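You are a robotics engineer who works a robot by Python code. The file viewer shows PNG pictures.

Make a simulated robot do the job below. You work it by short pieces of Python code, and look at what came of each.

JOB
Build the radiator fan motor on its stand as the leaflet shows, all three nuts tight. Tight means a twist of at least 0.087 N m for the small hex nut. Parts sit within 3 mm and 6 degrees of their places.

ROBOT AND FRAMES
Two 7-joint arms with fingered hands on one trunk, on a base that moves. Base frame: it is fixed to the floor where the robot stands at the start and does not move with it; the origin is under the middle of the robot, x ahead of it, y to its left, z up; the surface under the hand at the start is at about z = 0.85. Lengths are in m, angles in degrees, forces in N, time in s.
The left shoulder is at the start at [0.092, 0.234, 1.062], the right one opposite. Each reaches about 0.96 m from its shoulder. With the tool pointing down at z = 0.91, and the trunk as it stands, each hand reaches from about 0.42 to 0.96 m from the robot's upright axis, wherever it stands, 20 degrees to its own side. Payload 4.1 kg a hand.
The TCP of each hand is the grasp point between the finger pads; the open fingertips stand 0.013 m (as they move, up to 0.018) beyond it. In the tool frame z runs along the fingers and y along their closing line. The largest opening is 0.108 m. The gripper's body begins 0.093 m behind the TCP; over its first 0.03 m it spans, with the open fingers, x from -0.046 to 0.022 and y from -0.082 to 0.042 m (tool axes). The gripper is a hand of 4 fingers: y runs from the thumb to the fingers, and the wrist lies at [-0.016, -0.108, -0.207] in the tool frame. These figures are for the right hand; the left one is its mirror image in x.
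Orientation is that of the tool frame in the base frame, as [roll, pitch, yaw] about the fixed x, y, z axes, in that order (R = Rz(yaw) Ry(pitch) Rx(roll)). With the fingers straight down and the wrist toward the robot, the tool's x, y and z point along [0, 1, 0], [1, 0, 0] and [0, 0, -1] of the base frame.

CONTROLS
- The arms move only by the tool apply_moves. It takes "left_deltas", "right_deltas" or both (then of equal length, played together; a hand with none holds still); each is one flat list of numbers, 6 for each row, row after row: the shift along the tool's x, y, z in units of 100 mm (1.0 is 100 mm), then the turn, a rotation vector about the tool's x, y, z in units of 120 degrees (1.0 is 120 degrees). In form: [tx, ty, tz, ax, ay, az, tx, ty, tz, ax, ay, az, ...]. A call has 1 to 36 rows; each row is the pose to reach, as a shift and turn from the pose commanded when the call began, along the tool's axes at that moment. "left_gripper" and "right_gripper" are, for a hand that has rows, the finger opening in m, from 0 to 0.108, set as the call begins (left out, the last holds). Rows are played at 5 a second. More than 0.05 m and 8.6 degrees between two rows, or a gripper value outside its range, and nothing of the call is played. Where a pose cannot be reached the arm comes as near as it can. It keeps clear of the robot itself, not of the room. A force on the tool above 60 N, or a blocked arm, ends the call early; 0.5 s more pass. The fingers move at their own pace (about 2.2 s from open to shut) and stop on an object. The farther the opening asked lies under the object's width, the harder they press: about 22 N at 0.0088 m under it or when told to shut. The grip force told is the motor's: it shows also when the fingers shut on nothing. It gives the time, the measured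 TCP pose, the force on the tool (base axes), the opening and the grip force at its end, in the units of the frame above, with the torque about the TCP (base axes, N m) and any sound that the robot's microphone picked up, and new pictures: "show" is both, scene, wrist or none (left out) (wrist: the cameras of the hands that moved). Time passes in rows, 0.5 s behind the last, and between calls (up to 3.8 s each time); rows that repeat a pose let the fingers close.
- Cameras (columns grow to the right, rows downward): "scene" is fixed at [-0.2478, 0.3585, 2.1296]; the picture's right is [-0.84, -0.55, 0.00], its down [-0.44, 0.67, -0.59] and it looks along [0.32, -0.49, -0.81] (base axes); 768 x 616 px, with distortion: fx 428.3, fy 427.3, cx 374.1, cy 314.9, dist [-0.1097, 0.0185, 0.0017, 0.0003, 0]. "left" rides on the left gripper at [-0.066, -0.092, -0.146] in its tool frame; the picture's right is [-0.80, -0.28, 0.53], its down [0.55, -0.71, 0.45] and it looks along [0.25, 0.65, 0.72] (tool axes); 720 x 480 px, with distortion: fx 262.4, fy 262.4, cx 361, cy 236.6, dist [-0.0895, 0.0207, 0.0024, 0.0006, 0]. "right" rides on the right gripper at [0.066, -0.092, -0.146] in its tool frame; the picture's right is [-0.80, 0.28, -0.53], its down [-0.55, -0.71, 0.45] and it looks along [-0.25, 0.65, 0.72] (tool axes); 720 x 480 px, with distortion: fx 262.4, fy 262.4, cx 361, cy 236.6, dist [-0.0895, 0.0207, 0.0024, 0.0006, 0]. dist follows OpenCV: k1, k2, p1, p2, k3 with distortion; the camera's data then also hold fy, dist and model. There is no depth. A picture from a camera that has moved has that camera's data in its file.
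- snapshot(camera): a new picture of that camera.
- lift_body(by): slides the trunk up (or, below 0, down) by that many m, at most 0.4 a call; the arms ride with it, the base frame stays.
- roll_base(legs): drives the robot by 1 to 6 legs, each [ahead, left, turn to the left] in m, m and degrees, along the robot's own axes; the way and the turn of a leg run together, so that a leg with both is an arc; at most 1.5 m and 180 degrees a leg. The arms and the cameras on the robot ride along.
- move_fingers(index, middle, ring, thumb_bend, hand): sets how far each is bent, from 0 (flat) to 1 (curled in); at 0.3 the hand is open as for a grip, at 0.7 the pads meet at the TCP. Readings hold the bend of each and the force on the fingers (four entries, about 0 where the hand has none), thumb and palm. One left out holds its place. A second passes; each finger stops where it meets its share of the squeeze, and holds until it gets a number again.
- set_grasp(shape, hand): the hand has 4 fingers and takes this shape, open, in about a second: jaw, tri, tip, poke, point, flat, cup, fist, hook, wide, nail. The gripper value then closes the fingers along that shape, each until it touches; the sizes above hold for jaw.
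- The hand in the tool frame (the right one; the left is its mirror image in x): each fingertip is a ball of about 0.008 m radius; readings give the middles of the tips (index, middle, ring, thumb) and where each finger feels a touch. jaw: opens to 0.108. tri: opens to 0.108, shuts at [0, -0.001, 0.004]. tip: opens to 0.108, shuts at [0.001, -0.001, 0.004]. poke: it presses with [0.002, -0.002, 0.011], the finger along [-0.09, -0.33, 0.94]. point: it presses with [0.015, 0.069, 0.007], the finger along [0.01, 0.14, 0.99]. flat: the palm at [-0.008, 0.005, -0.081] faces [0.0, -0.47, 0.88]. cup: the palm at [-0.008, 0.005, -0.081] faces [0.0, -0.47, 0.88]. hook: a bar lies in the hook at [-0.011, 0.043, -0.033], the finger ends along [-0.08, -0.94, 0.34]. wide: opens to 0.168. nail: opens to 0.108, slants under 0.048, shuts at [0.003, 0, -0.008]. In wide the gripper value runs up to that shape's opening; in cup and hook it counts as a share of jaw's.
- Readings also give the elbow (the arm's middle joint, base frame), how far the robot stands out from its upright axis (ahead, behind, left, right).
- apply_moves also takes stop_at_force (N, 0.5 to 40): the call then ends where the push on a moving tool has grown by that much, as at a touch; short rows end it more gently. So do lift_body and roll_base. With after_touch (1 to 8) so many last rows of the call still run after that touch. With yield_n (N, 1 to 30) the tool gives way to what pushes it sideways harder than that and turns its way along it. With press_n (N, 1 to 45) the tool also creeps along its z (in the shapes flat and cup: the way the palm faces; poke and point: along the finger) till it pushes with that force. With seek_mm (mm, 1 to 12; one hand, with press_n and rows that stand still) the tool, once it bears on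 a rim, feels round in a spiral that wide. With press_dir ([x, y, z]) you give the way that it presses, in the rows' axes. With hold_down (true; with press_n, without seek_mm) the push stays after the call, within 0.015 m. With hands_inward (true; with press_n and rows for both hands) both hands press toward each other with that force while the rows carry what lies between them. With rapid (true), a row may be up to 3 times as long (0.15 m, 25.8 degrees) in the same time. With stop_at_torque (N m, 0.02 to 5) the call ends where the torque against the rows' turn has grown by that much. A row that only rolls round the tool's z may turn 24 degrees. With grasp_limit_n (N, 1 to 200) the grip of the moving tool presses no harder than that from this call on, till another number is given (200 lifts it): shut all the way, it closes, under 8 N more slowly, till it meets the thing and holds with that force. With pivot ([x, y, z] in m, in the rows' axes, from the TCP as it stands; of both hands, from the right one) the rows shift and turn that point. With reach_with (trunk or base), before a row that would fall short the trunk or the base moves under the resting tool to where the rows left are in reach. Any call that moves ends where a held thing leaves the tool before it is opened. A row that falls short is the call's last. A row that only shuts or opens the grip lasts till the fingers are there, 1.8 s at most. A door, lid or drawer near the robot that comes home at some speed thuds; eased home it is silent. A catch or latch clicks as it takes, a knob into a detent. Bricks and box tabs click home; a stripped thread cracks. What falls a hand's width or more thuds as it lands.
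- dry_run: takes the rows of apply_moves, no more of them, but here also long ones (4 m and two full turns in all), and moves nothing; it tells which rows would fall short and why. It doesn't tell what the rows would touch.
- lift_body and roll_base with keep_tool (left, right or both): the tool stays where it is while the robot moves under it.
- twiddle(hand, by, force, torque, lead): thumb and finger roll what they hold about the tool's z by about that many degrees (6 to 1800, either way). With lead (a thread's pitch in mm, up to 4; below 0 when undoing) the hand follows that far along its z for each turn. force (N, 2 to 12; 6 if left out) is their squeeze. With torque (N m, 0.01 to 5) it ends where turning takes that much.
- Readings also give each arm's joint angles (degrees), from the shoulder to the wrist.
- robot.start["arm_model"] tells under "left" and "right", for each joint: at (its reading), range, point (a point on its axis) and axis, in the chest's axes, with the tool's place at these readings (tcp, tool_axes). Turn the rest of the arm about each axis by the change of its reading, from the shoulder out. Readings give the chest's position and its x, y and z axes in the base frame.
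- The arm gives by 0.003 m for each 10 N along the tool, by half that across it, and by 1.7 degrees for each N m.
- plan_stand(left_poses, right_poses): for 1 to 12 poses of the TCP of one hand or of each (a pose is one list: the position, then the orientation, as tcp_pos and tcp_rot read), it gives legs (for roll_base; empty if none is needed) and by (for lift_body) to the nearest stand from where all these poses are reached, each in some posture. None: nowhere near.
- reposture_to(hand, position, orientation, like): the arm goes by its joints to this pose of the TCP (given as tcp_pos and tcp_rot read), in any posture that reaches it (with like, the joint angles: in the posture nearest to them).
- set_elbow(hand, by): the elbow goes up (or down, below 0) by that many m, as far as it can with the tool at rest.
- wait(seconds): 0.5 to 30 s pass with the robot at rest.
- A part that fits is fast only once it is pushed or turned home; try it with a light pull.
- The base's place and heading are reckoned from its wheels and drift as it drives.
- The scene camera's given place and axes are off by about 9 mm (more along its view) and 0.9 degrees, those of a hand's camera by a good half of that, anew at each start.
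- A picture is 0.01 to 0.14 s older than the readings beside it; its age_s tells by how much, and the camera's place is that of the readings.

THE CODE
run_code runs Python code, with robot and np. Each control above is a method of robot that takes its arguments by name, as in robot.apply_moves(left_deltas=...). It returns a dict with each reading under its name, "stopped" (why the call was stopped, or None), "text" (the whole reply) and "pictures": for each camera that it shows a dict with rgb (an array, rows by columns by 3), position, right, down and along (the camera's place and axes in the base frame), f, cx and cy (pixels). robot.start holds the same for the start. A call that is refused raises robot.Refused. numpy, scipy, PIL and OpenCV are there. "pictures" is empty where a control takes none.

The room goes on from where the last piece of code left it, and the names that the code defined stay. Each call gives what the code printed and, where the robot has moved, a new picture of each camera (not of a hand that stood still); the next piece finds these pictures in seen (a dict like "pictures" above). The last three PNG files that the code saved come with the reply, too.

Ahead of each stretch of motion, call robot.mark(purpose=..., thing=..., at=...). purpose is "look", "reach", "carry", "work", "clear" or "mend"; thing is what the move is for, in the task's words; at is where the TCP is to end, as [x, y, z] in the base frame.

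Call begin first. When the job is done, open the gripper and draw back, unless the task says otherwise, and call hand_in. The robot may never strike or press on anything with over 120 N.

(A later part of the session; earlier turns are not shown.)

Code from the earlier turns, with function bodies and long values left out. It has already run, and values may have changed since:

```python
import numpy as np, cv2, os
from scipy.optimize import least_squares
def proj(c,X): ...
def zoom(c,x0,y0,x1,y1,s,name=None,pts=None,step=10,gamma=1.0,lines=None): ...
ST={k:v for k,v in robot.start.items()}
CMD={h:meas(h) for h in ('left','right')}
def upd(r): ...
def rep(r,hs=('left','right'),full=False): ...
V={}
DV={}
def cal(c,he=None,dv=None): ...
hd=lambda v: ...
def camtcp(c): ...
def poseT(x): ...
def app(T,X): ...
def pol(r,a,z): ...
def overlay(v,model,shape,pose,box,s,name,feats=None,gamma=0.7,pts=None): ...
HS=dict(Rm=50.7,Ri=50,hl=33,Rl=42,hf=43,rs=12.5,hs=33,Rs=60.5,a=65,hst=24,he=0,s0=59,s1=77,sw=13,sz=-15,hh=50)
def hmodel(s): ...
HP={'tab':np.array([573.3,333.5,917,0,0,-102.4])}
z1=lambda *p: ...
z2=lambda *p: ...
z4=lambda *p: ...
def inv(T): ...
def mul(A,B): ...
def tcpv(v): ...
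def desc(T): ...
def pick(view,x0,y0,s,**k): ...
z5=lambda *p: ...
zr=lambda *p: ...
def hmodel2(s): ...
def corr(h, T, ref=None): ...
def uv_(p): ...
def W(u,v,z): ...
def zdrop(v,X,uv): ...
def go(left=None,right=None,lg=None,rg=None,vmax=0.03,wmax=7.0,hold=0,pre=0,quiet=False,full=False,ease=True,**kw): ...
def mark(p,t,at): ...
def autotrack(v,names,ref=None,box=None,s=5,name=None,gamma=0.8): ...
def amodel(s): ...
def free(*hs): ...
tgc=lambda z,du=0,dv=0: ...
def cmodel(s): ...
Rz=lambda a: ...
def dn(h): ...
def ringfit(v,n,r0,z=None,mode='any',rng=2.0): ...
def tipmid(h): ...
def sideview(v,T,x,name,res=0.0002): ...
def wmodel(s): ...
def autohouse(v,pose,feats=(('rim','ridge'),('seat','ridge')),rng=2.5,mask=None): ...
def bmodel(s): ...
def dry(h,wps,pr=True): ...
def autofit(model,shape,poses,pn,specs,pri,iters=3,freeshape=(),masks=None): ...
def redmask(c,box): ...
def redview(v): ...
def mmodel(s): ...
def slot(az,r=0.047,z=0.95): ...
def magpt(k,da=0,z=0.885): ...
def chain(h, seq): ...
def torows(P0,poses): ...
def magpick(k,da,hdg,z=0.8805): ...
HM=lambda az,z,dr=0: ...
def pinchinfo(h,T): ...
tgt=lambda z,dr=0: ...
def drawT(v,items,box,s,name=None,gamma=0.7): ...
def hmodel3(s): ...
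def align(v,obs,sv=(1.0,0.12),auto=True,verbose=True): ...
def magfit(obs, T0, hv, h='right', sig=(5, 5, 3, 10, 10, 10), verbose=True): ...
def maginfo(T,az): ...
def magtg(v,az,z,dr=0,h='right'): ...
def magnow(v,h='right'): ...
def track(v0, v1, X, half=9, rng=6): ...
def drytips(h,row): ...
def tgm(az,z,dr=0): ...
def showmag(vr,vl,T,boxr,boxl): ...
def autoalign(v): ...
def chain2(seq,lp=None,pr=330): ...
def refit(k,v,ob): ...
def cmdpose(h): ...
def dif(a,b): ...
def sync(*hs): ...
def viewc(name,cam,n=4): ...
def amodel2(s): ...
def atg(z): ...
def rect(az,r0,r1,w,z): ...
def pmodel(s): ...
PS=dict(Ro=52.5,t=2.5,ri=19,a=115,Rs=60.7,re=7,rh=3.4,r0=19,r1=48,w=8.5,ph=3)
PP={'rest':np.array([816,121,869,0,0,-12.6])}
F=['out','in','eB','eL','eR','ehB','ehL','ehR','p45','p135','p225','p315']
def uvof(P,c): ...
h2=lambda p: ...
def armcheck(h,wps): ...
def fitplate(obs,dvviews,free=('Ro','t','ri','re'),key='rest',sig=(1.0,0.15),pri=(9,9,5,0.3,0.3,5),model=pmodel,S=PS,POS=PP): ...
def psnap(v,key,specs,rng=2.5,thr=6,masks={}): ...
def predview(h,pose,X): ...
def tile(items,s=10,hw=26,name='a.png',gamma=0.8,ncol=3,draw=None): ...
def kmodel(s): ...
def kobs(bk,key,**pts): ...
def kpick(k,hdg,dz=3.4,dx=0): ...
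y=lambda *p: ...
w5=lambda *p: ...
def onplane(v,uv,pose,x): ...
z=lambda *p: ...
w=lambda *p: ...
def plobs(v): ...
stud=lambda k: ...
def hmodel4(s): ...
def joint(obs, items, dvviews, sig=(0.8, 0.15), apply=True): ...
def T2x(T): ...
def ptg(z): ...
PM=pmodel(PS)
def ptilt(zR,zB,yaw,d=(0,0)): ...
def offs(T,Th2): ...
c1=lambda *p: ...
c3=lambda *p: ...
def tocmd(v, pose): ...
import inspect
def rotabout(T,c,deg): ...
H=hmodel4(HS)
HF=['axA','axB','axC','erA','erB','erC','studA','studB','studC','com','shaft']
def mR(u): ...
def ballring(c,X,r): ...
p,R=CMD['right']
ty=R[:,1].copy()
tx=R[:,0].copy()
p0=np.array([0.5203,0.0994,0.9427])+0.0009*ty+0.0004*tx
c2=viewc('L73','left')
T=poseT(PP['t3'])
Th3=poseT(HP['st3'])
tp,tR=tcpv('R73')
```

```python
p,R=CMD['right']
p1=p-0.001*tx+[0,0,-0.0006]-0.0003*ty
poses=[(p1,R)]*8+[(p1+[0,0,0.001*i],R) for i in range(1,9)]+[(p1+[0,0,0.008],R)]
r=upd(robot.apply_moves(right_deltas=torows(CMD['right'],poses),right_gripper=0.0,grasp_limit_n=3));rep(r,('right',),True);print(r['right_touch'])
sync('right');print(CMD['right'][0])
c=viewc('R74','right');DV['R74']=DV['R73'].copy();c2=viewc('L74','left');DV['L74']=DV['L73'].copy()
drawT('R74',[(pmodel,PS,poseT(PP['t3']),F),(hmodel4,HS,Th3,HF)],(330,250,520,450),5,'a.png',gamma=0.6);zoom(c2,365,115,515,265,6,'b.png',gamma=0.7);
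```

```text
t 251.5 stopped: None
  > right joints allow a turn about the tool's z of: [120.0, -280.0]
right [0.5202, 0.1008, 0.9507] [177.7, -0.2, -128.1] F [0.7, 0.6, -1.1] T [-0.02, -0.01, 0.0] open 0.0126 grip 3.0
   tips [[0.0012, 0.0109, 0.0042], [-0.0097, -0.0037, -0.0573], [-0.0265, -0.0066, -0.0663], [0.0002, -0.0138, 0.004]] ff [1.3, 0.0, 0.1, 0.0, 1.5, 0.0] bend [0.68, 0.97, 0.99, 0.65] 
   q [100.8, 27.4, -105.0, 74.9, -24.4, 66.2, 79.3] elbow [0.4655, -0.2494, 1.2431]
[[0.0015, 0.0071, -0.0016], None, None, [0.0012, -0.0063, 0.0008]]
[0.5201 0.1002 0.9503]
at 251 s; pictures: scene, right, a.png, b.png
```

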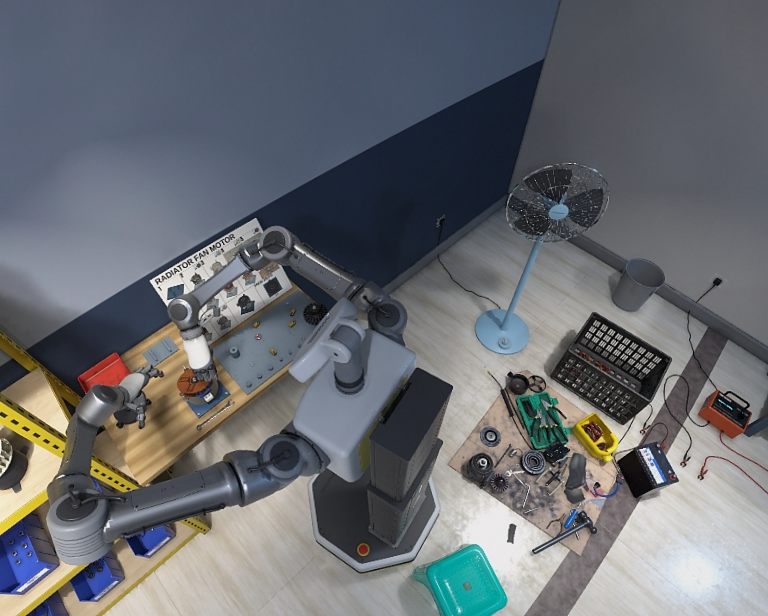

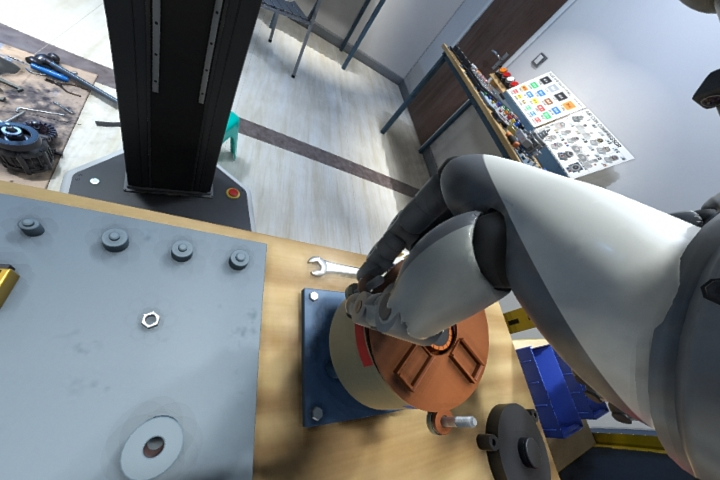

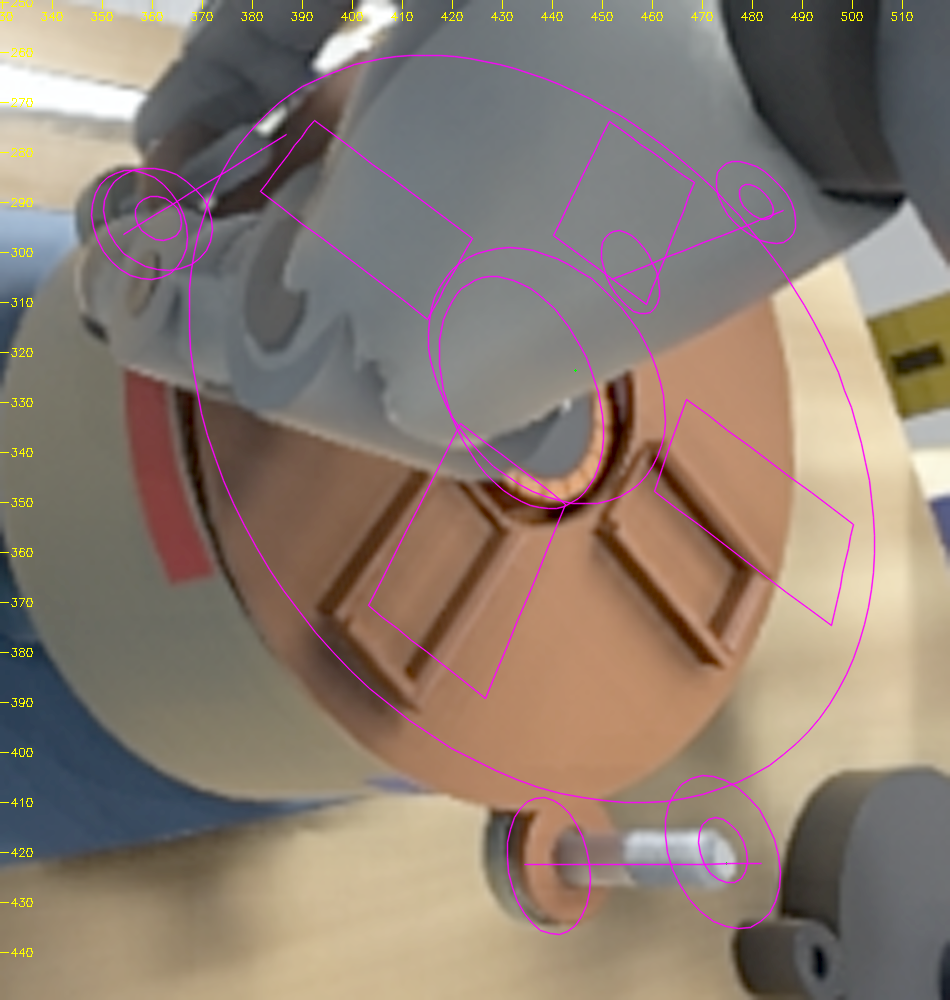

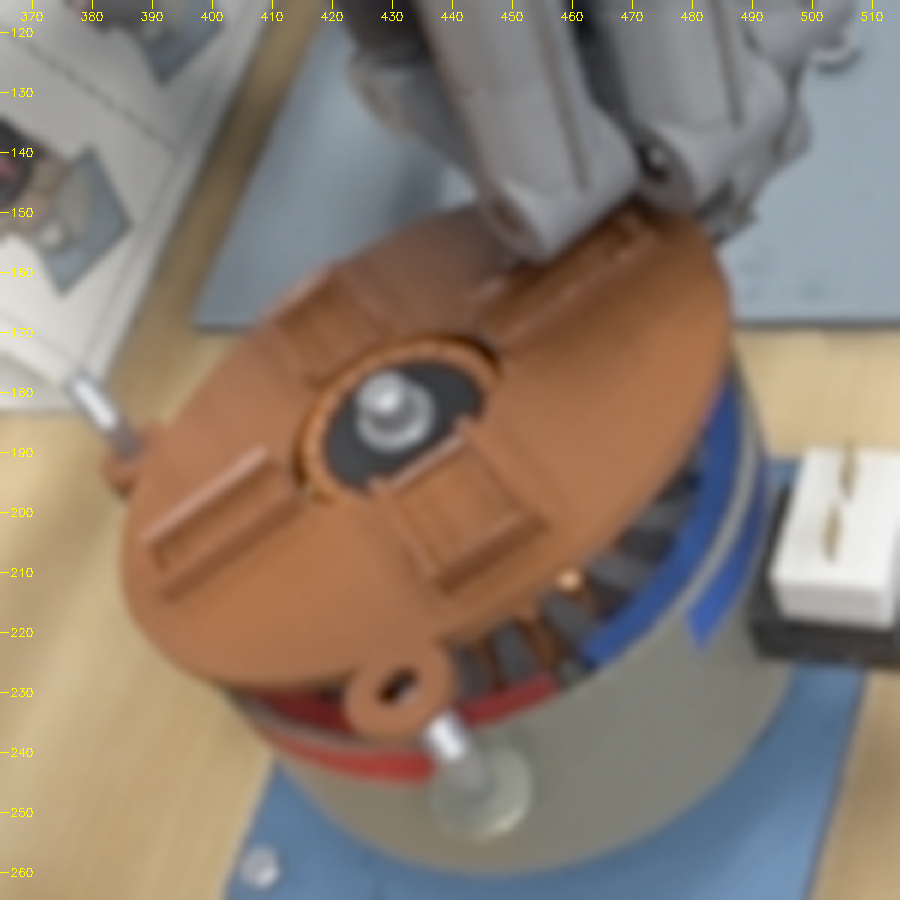

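```python
def pose3(zR,zB,zL):
    # plate pose with R and B holes on their studs
    S=[app(Th3,H[k]/1000)*1000 for k in ('studA','studC','studB')]
    def res(x):
        T=poseT(x);P=[app(T,PM[k]/1000)*1000 for k in ('hR','hB','hL')];Q=[app(T,(PM[k]+[0,0,-1.3])/1000)*1000 for k in ('hR','hB')]
        return np.r_[(Q[0]-S[0])[:2],(Q[1]-S[1])[:2],10*(np.array([P[0][2],P[1][2],P[2][2]])-[zR,zB,zL])]
    return least_squares(res,[556,148,950,0,0,-12.5]).x
PP['t4']=pose3(952,942,969);print(PP['t4'])
HP['st4']=HP['st3'].copy()
for it in range(3):
    rng=3.5 if it==0 else 1.5
    o=psnap('R74','t4',[('out','any')],rng,6,masks={'out':lambda u:(u[:,1]>312)&~((u[:,0]>428)&(u[:,0]<456)&(u[:,1]>403))&(u[:,0]>440)})
    o+=psnap('L74','t4',[('out','any'),('eL','any'),('ehL','any')],rng,6,masks={'out':lambda u:((u[:,1]<190)&(u[:,0]<435)&(u[:,0]>395))|((u[:,0]>483)&(u[:,1]<180)&(u[:,1]>157))|((u[:,0]<400)&(u[:,1]>203)),'eL':lambda u:u[:,1]>226})
    oh=[('R74','st4','axC',[(446,421.3),(460,421.4),(468,421.4)]),('L74','st4','axB',[(438.9,238),(441.5,242),(444,245.5)]),('L74','st4','earB',(444.8,246.6)),('R74','st4','studC',(474.5,421.6)),('L74','st4','studC',(377.3,178))]
    out=joint(o+oh,{'t4':(pmodel,PS,PP,(1.5,1.5,2,2,2,1)),'st4':(hmodel4,HS,HP,(0.4,0.4,0.1,0.1,0.1,0.4))},['R74','L74'],sig=(0.8,0.15))
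    PP['t4']=out['t4'];HP['st4']=out['st4']
T=poseT(PP['t4']);Th4=poseT(HP['st4']);offs(T,Th4)
drawT('R74',[(pmodel,PS,T,F),(hmodel4,HS,Th4,HF)],(330,250,520,450),5,'a.png',gamma=0.6);drawT('L74',[(pmodel,PS,T,F),(hmodel4,HS,Th4,HF)],(365,135,505,265),7,'b.png');
```

```text
[557.796  147.7451 955.0042  11.556   10.0516 -13.1824]
   R74 t4 out n 29 mean -0.05 rms 0.13
   L74 t4 out n 48 mean 0.26 rms 0.63
   L74 t4 eL n 13 mean 0.09 rms 0.17
   L74 t4 ehL n 20 mean -0.50 rms 0.60
   R74 st4 axC n 3 mean 0.04 rms 0.11
   L74 st4 axB n 3 mean -0.02 rms 0.08
   L74 st4 earB [-0.1 -0.1]
   R74 st4 studC [-0.2 -0.3]
   L74 st4 studC [-0.6 -0. ]
t4 [557.21 147.73 955.97  10.42  10.28 -13.08] +- [0.38 0.41 0.41 0.27 0.39 0.26]
st4 [556.42 148.72 936.98  -0.02  -0.02 167.71] +- [0.33 0.34 0.1  0.1  0.1  0.2 ]
R74 [-1.04  0.49 -0.21  0.29  0.37 -0.16]
L74 [-0.36 -1.44  0.07 -0.09 -0.07 -0.26]
   R74 t4 out n 29 mean -0.04 rms 0.18
   L74 t4 out n 47 mean 0.19 rms 0.55
   L74 t4 eL n 15 mean 0.15 rms 0.28
   L74 t4 ehL n 20 mean -0.64 rms 0.70
   R74 st4 axC n 3 mean 0.04 rms 0.10
   L74 st4 axB n 3 mean -0.01 rms 0.08
   L74 st4 earB [-0.  -0.1]
   R74 st4 studC [-0.2 -0.3]
   L74 st4 studC [-0.6  0. ]
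t4 [557.22 147.68 956.12  10.37  10.36 -13.02] +- [0.38 0.41 0.41 0.26 0.38 0.26]
st4 [556.41 148.71 936.99  -0.02  -0.02 167.76] +- [0.33 0.34 0.1  0.1  0.1  0.2 ]
R74 [-1.05  0.61 -0.28  0.31  0.34 -0.19]
L74 [-0.34 -1.51 -0.03 -0.11 -0.05 -0.23]
   R74 t4 out n 29 mean -0.03 rms 0.18
   L74 t4 out n 46 mean 0.15 rms 0.51
   L74 t4 eL n 15 mean 0.11 rms 0.27
   L74 t4 ehL n 20 mean -0.63 rms 0.70
   R74 st4 axC n 3 mean 0.04 rms 0.10
   L74 st4 axB n 3 mean -0.01 rms 0.07
   L74 st4 earB [-0. -0.]
   R74 st4 studC [-0.2 -0.3]
   L74 st4 studC [-0.6  0. ]
t4 [557.23 147.65 956.15  10.34  10.35 -13.08] +- [0.39 0.42 0.41 0.26 0.39 0.26]
st4 [556.42 148.69 936.99  -0.02  -0.01 167.78] +- [0.33 0.34 0.1  0.1  0.1  0.2 ]
R74 [-1.04  0.71 -0.39  0.32  0.31 -0.22]
L74 [-0.36 -1.51 -0.05 -0.13 -0.03 -0.2 ]
hR [ -0.09  -0.32 -12.17] hR [ -0.56   0.14 -14.69] 
hL [ 2.86 -2.    2.54] hL [ 2.4  -1.54  0.02] 
hB [ -0.55  -0.76 -23.37] hB [ -1.02  -0.29 -25.88]
at 251 s; pictures: a.png, b.png
```

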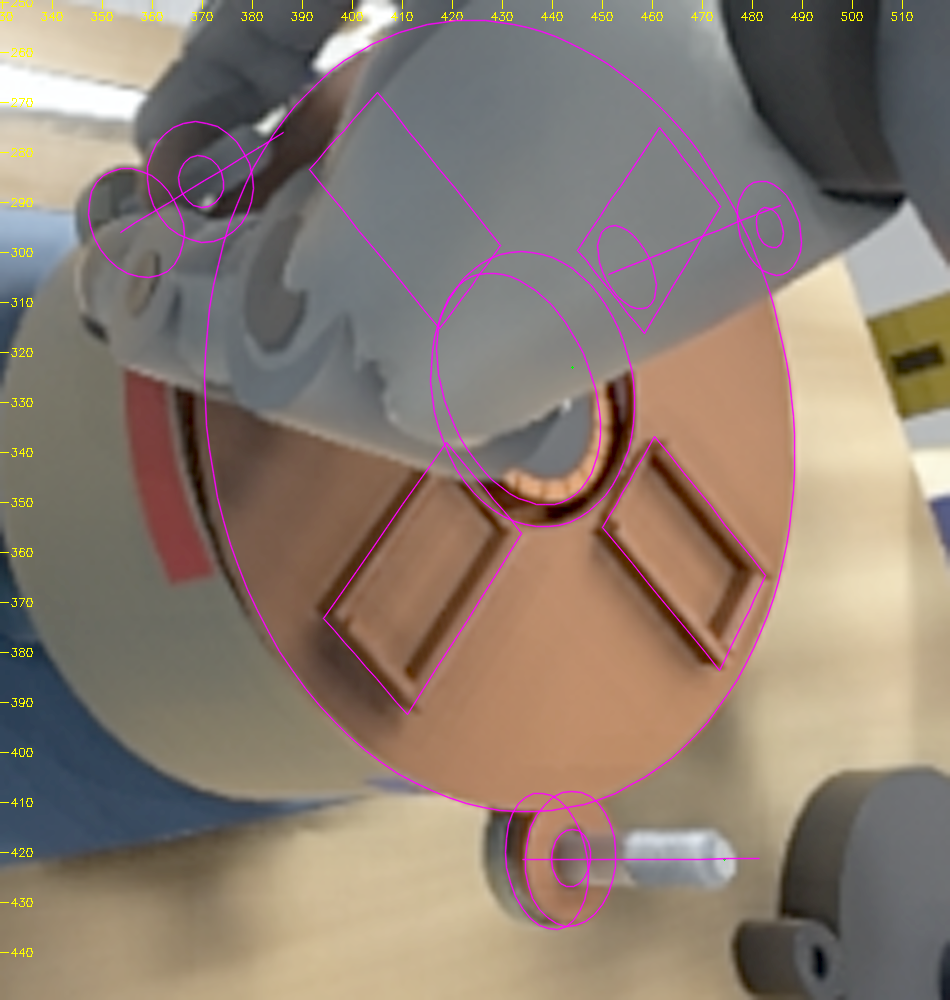

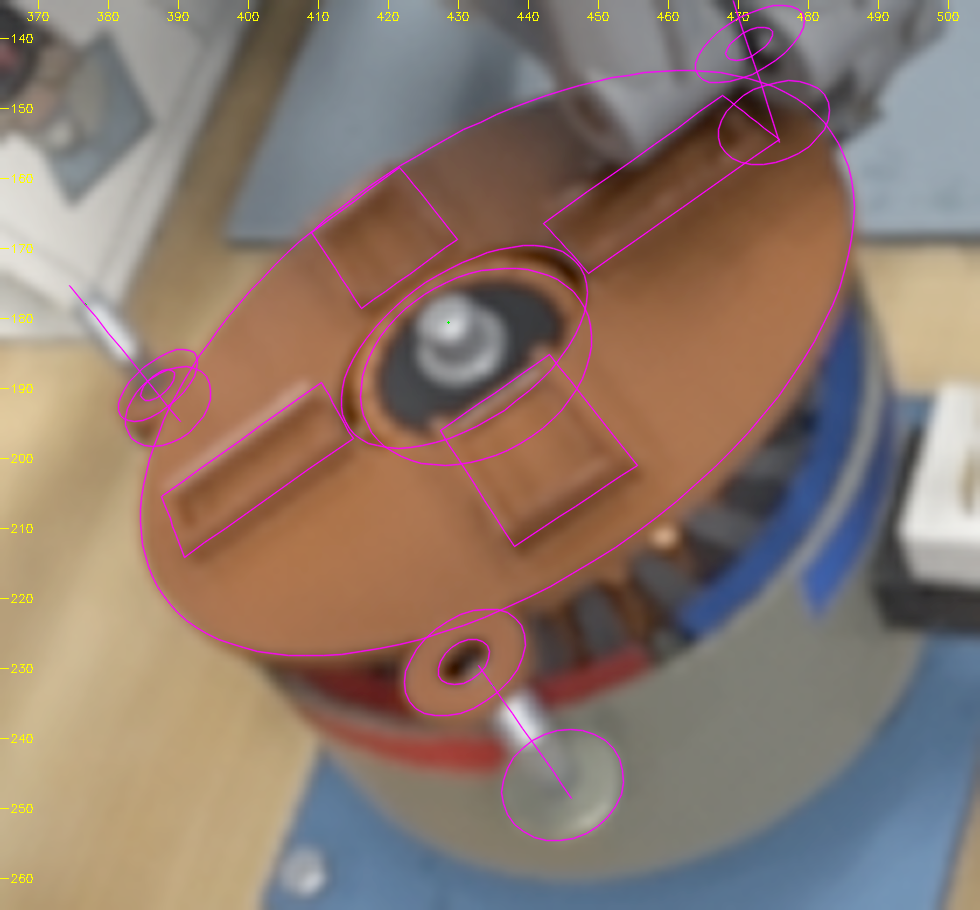

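```python
c0=np.array([0.5564,0.1487,0])
Pp=c0+pol(0.049,150,0);n=T[1][:,2];Pp[2]=T[0][2]-(n[0]*(Pp[0]-T[0][0])+n[1]*(Pp[1]-T[0][1]))/n[2];print(Pp)
sync('left');print(CMD['left'][0],hd(CMD['left'][1]) if 0 else '')
RL=CMD['left'][1];PT=np.array([-0.015,0.069,0.007])
tL=Pp-RL@PT;print(tL,np.round(RL,3))
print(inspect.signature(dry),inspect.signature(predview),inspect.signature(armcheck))
w=[(tL+[0.01,0.01,0.022],RL),(tL+[0,0,0.007],RL)]
print(dry(left=w))
```

```text
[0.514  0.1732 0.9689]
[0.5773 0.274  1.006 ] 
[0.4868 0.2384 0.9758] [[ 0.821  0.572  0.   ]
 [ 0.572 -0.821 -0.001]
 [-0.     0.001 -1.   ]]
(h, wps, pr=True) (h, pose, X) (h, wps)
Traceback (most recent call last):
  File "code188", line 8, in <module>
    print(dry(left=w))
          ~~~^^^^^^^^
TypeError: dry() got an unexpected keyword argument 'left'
at 251 s; pictures: scene
```

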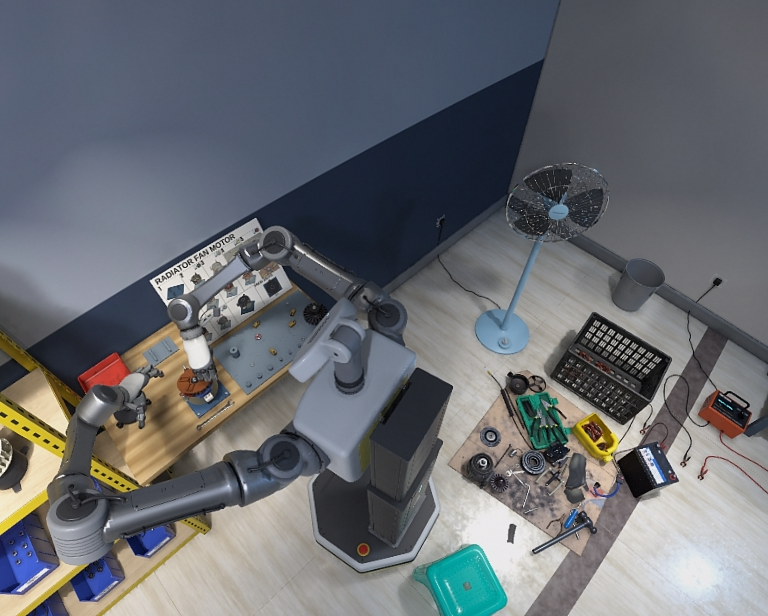

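```python
dry('left',w+[(tL+[0,0,-0.005],RL)])
print(ST['left_joint angles'],ST['left_elbow'])
print(predview('left',(tL,RL),np.array([Pp,app(Th4,H['studB']/1000),app(Th4,H['studC']/1000)])))
```

```text
every row is in reach
[112.5, 84.1, -126.6, 104.2, -39.5, 33.5, 132.0] [0.2569, 0.5452, 1.3242]
[[354. 220.]
 [321. 258.]
 [292. 201.]]
at 251 s; pictures: scene
```

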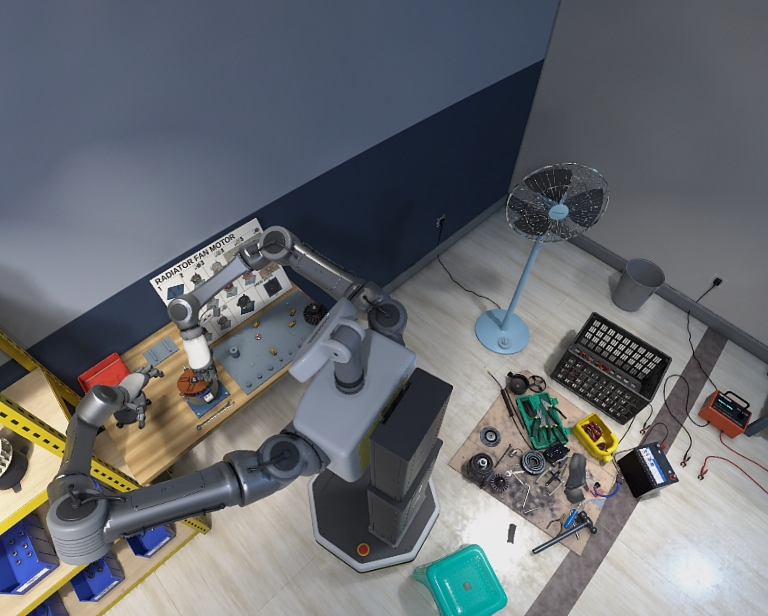

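```python
mark('mend','brush plate',tL)
r=upd(robot.set_grasp(shape='point',hand='left'))
r=go(left=[(tL+[0.004,0.004,0.02],RL),(tL+[0,0,0.006],RL)],vmax=0.02,full=True)
rep(r,('right',),True);print(r['right_touch'])
c=viewc('R75','right');DV['R75']=DV['R74'].copy();c2=viewc('L75','left');DV['L75']=DV['L74'].copy()
drawT('R75',[(pmodel,PS,T,F),(hmodel4,HS,Th4,HF)],(330,220,520,450),4,'a.png',gamma=0.6);drawT('L75',[(pmodel,PS,T,F),(hmodel4,HS,Th4,HF)],(270,150,410,290),7,'b.png');
```

```text
t 255.5 stopped: None
  > left joints allow a turn about the tool's z of: [340.0, -10.0]
left [0.488, 0.24, 0.983] [-180.0, 0.1, 34.9] F [0.2, -0.1, 0.0] T [0.01, -0.01, 0.01] open 0.1037 grip 0.1
   tips [[-0.0147, 0.0663, 0.0002], [0.0118, -0.0075, -0.0605], [0.0277, -0.0099, -0.0675], [-0.0111, 0.0337, -0.0283]] ff [0.1, 0.1, 0.1, 0.0, 0.0, 0.1] bend [0.28, 0.99, 1.0, 0.99] 
   q [116.0, 89.4, -129.6, 120.8, -58.2, 26.6, 151.2] elbow [0.2219, 0.558, 1.3236]
   meas-cmd mm [1.2 1.6 1.2] deg [0.   0.1  0.04] meanF None touch None
t 255.5 stopped: None
  > left joints allow a turn about the tool's z of: [340.0, -10.0]
right [0.5202, 0.1008, 0.9505] [177.7, -0.2, -128.1] F [-1.0, -0.2, 0.2] T [-0.02, 0.01, -0.01] open 0.0078 grip 3.0
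   tips [[0.0013, 0.0102, 0.0051], [-0.0097, -0.0037, -0.0573], [-0.0265, -0.0066, -0.0663], [-0.001, -0.0138, 0.0026]] ff [2.2, 0.0, 0.1, 0.0, 2.4, 0.1] bend [0.67, 0.97, 0.99, 0.66] 
   q [100.7, 27.3, -105.0, 74.8, -24.4, 66.2, 79.3] elbow [0.4707, -0.25, 1.2434]
[[0.0023, 0.0071, -0.0019], None, None, [0.0009, -0.0071, 0.001]]
at 256 s; pictures: scene, right, left, a.png, b.png
```

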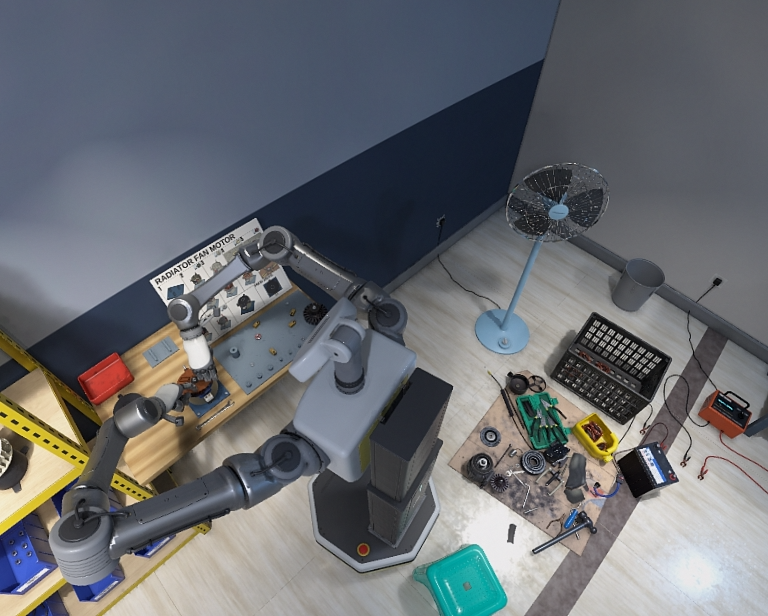

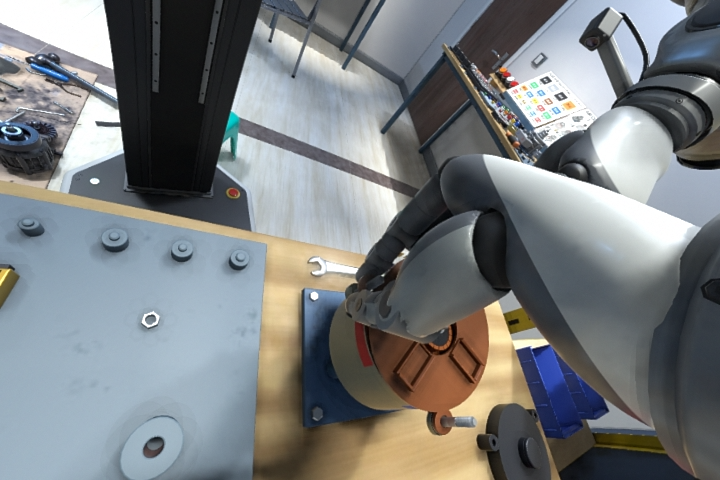

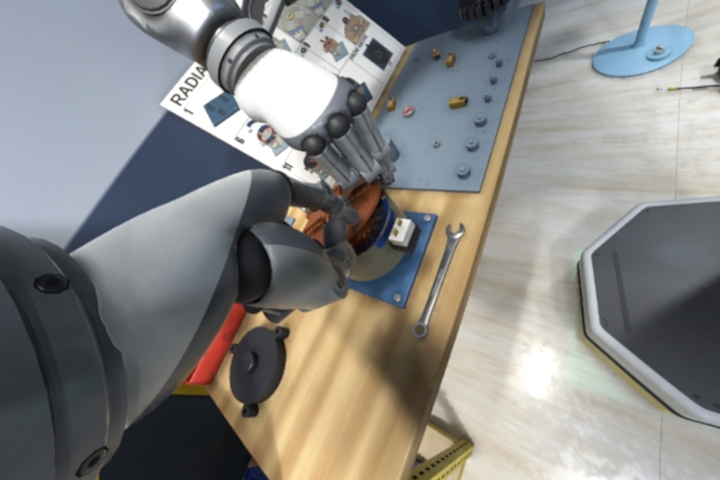

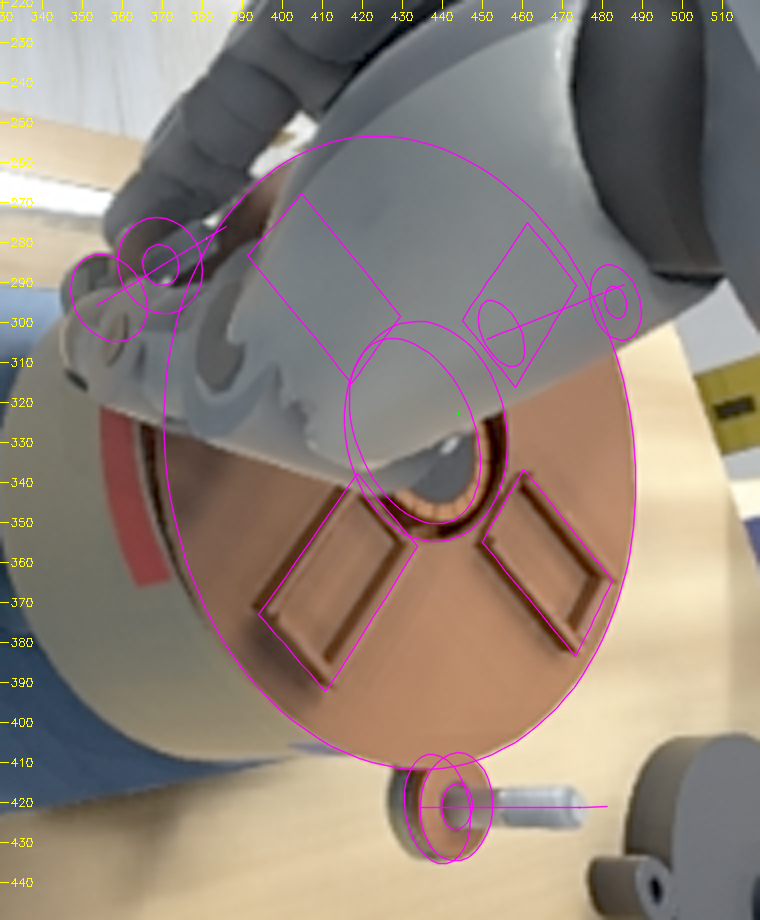

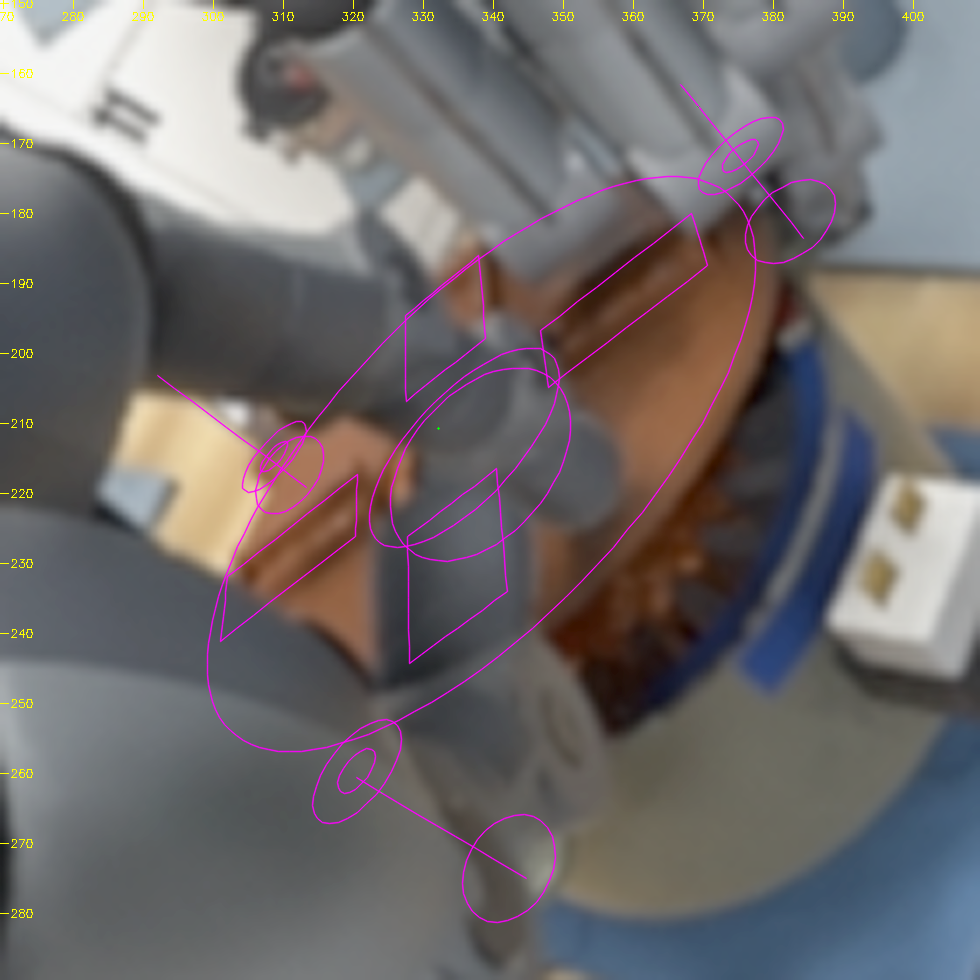

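```python
tL2=tL+[0.0008,-0.0042,0]
r=go(left=[(tL2+[0,0,0.001],RL),(tL2+[0,0,-0.002],RL)],vmax=0.002,hold=1,full=True)
rep(r,('right',),True);print(r['right_touch'])
c=viewc('R76','right');DV['R76']=DV['R74'].copy();c2=viewc('L76','left');DV['L76']=DV['L74'].copy()
drawT('R76',[(pmodel,PS,T,F),(hmodel4,HS,Th4,HF)],(330,250,520,450),5,'a.png',gamma=0.6);drawT('L76',[(pmodel,PS,T,F),(hmodel4,HS,Th4,HF)],(270,150,410,290),7,'b.png');
```

```text
t 257.0 stopped: None
  > left joints allow a turn about the tool's z of: [340.0, -10.0]
left [0.4879, 0.2343, 0.9734] [-180.0, 0.1, 34.9] F [0.0, 0.4, 0.5] T [-0.06, -0.03, -0.02] open 0.1037 grip 0.0
   tips [[-0.0143, 0.068, -0.0003], [0.0118, -0.0075, -0.0605], [0.0277, -0.0099, -0.0675], [-0.0111, 0.0337, -0.0283]] ff [0.9, 0.0, 0.0, 0.0, 0.1, 0.0] bend [0.28, 0.99, 1.0, 0.99] 
   q [115.2, 88.1, -130.0, 121.0, -59.2, 24.7, 152.3] elbow [0.2314, 0.5571, 1.3243]
   meas-cmd mm [ 0.3  0.1 -0.4] deg [0.   0.1  0.04] meanF None touch [[-0.0153, 0.0658, 0.006], None, None, None]
t 257.0 stopped: None
  > left joints allow a turn about the tool's z of: [340.0, -10.0]
right [0.5202, 0.1008, 0.9504] [177.7, -0.2, -128.1] F [0.6, -0.9, -1.0] T [-0.01, 0.03, 0.0] open 0.0077 grip 2.8
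   tips [[0.0013, 0.0102, 0.0051], [-0.0097, -0.0037, -0.0573], [-0.0265, -0.0066, -0.0663], [-0.001, -0.0138, 0.0026]] ff [2.3, 0.0, 0.1, 0.0, 2.5, 0.1] bend [0.67, 0.97, 0.99, 0.66] 
   q [100.6, 27.3, -105.0, 74.9, -24.4, 66.2, 79.3] elbow [0.4707, -0.25, 1.2434]
[[0.0022, 0.0074, -0.0022], None, None, [0.0005, -0.0065, 0.0012]]
at 257 s; pictures: scene, left, a.png, b.png
```

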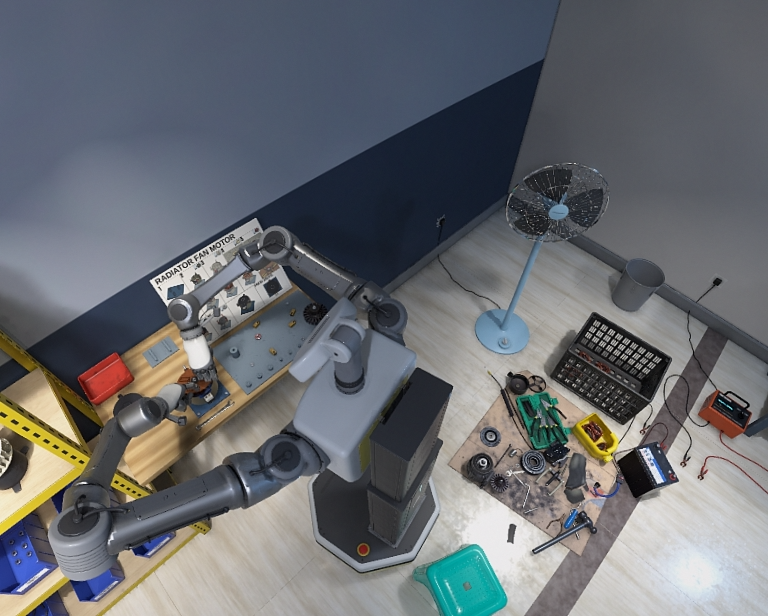

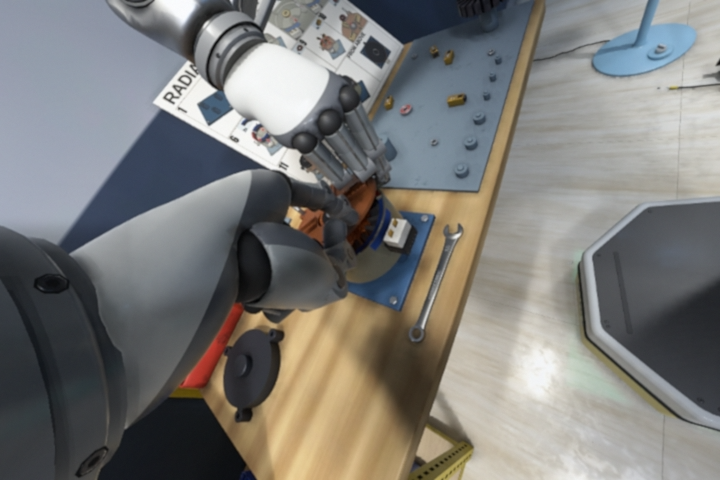

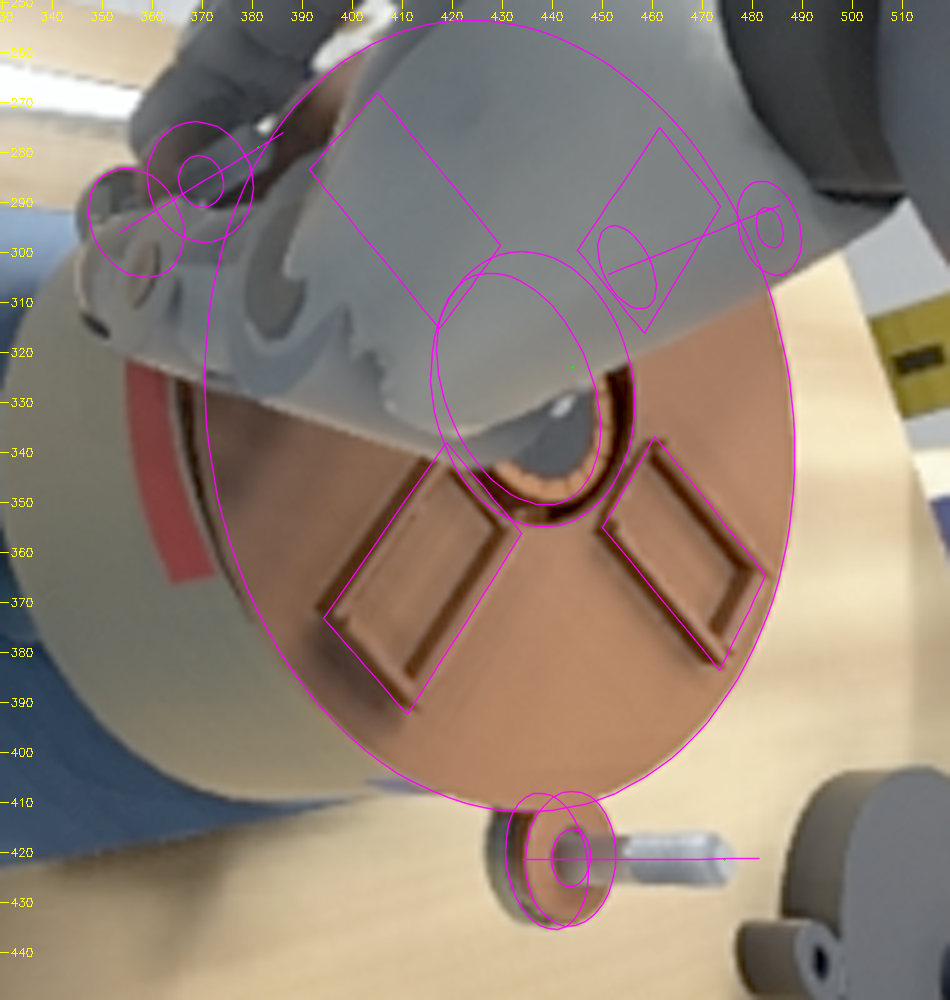

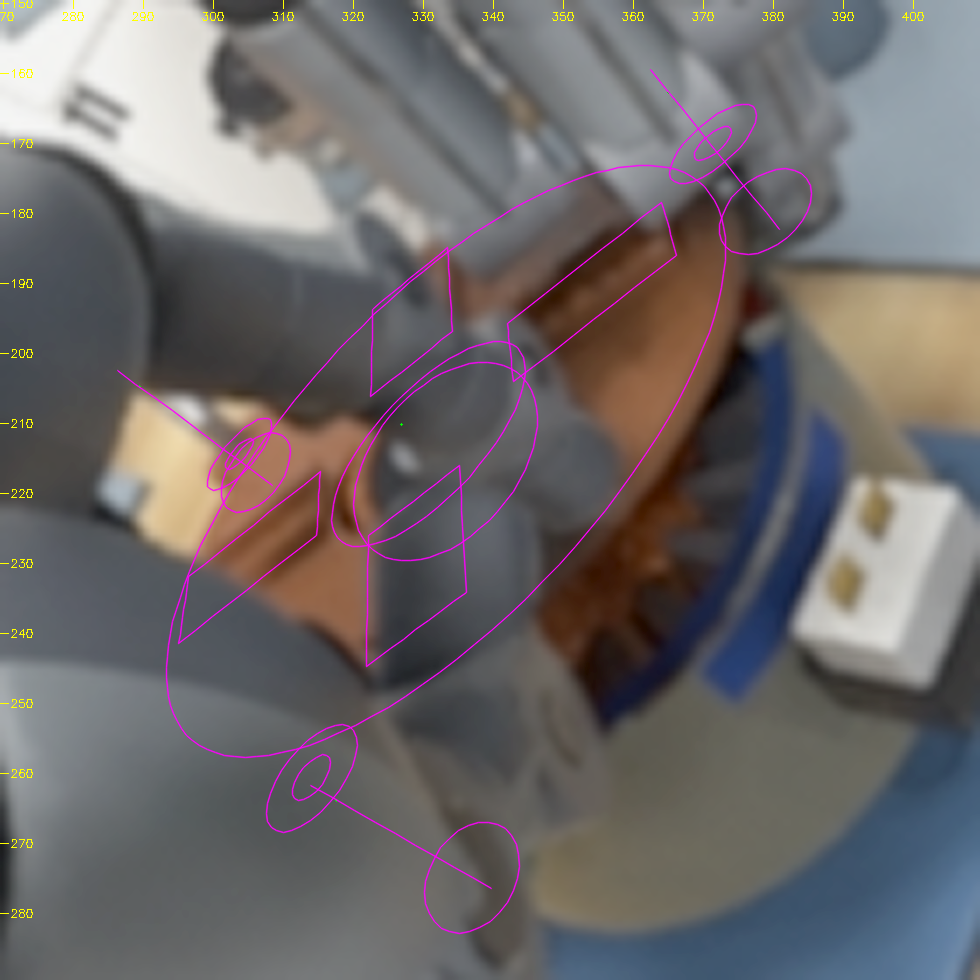

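```python
r=go(left=[(tL2+[-0.0005,0.0002,-0.0045],RL)],vmax=0.001,hold=1,full=True)
rep(r,('right',),True);print(r['right_touch'])
c=viewc('R77','right');DV['R77']=DV['R74'].copy();c2=viewc('L77','left');DV['L77']=DV['L74'].copy()
drawT('R77',[(pmodel,PS,T,F),(hmodel4,HS,Th4,HF)],(330,250,520,450),5,'a.png',gamma=0.6);drawT('L77',[(pmodel,PS,T,F),(hmodel4,HS,Th4,HF)],(270,150,410,290),7,'b.png');
```

```text
t 258.3 stopped: None
  > left joints allow a turn about the tool's z of: [340.0, -10.0]
left [0.4864, 0.2339, 0.9729] [179.8, 0.1, 34.9] F [0.4, 0.0, 1.1] T [-0.06, -0.04, 0.02] open 0.1037 grip 0.0
   tips [[-0.0139, 0.068, -0.0009], [0.0118, -0.0075, -0.0605], [0.0277, -0.0099, -0.0675], [-0.0111, 0.0337, -0.0283]] ff [1.1, 0.0, 0.0, 0.1, 0.0, 0.1] bend [0.27, 0.99, 1.0, 0.99] 
   q [115.1, 88.1, -130.0, 121.2, -59.3, 24.5, 152.3] elbow [0.2314, 0.5571, 1.3243]
   meas-cmd mm [-0.7 -0.5  1.6] deg [-0.16 -0.01  0.04] meanF None touch [[-0.0143, 0.0669, 0.0067], None, None, None]
t 258.3 stopped: None
  > left joints allow a turn about the tool's z of: [340.0, -10.0]
right [0.5201, 0.1007, 0.9504] [177.7, -0.2, -128.1] F [-0.3, -0.2, -0.9] T [-0.02, -0.01, 0.02] open 0.0077 grip 3.2
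   tips [[0.0013, 0.0102, 0.0051], [-0.0097, -0.0037, -0.0573], [-0.0265, -0.0066, -0.0663], [-0.001, -0.0138, 0.0026]] ff [2.4, 0.0, 0.0, 0.1, 2.3, 0.0] bend [0.67, 0.97, 0.99, 0.66] 
   q [100.6, 27.3, -105.0, 74.8, -24.4, 66.2, 79.3] elbow [0.4707, -0.25, 1.2434]
[[0.0016, 0.0072, -0.0027], None, None, [0.0007, -0.007, 0.0007]]
at 258 s; pictures: scene, a.png, b.png
```

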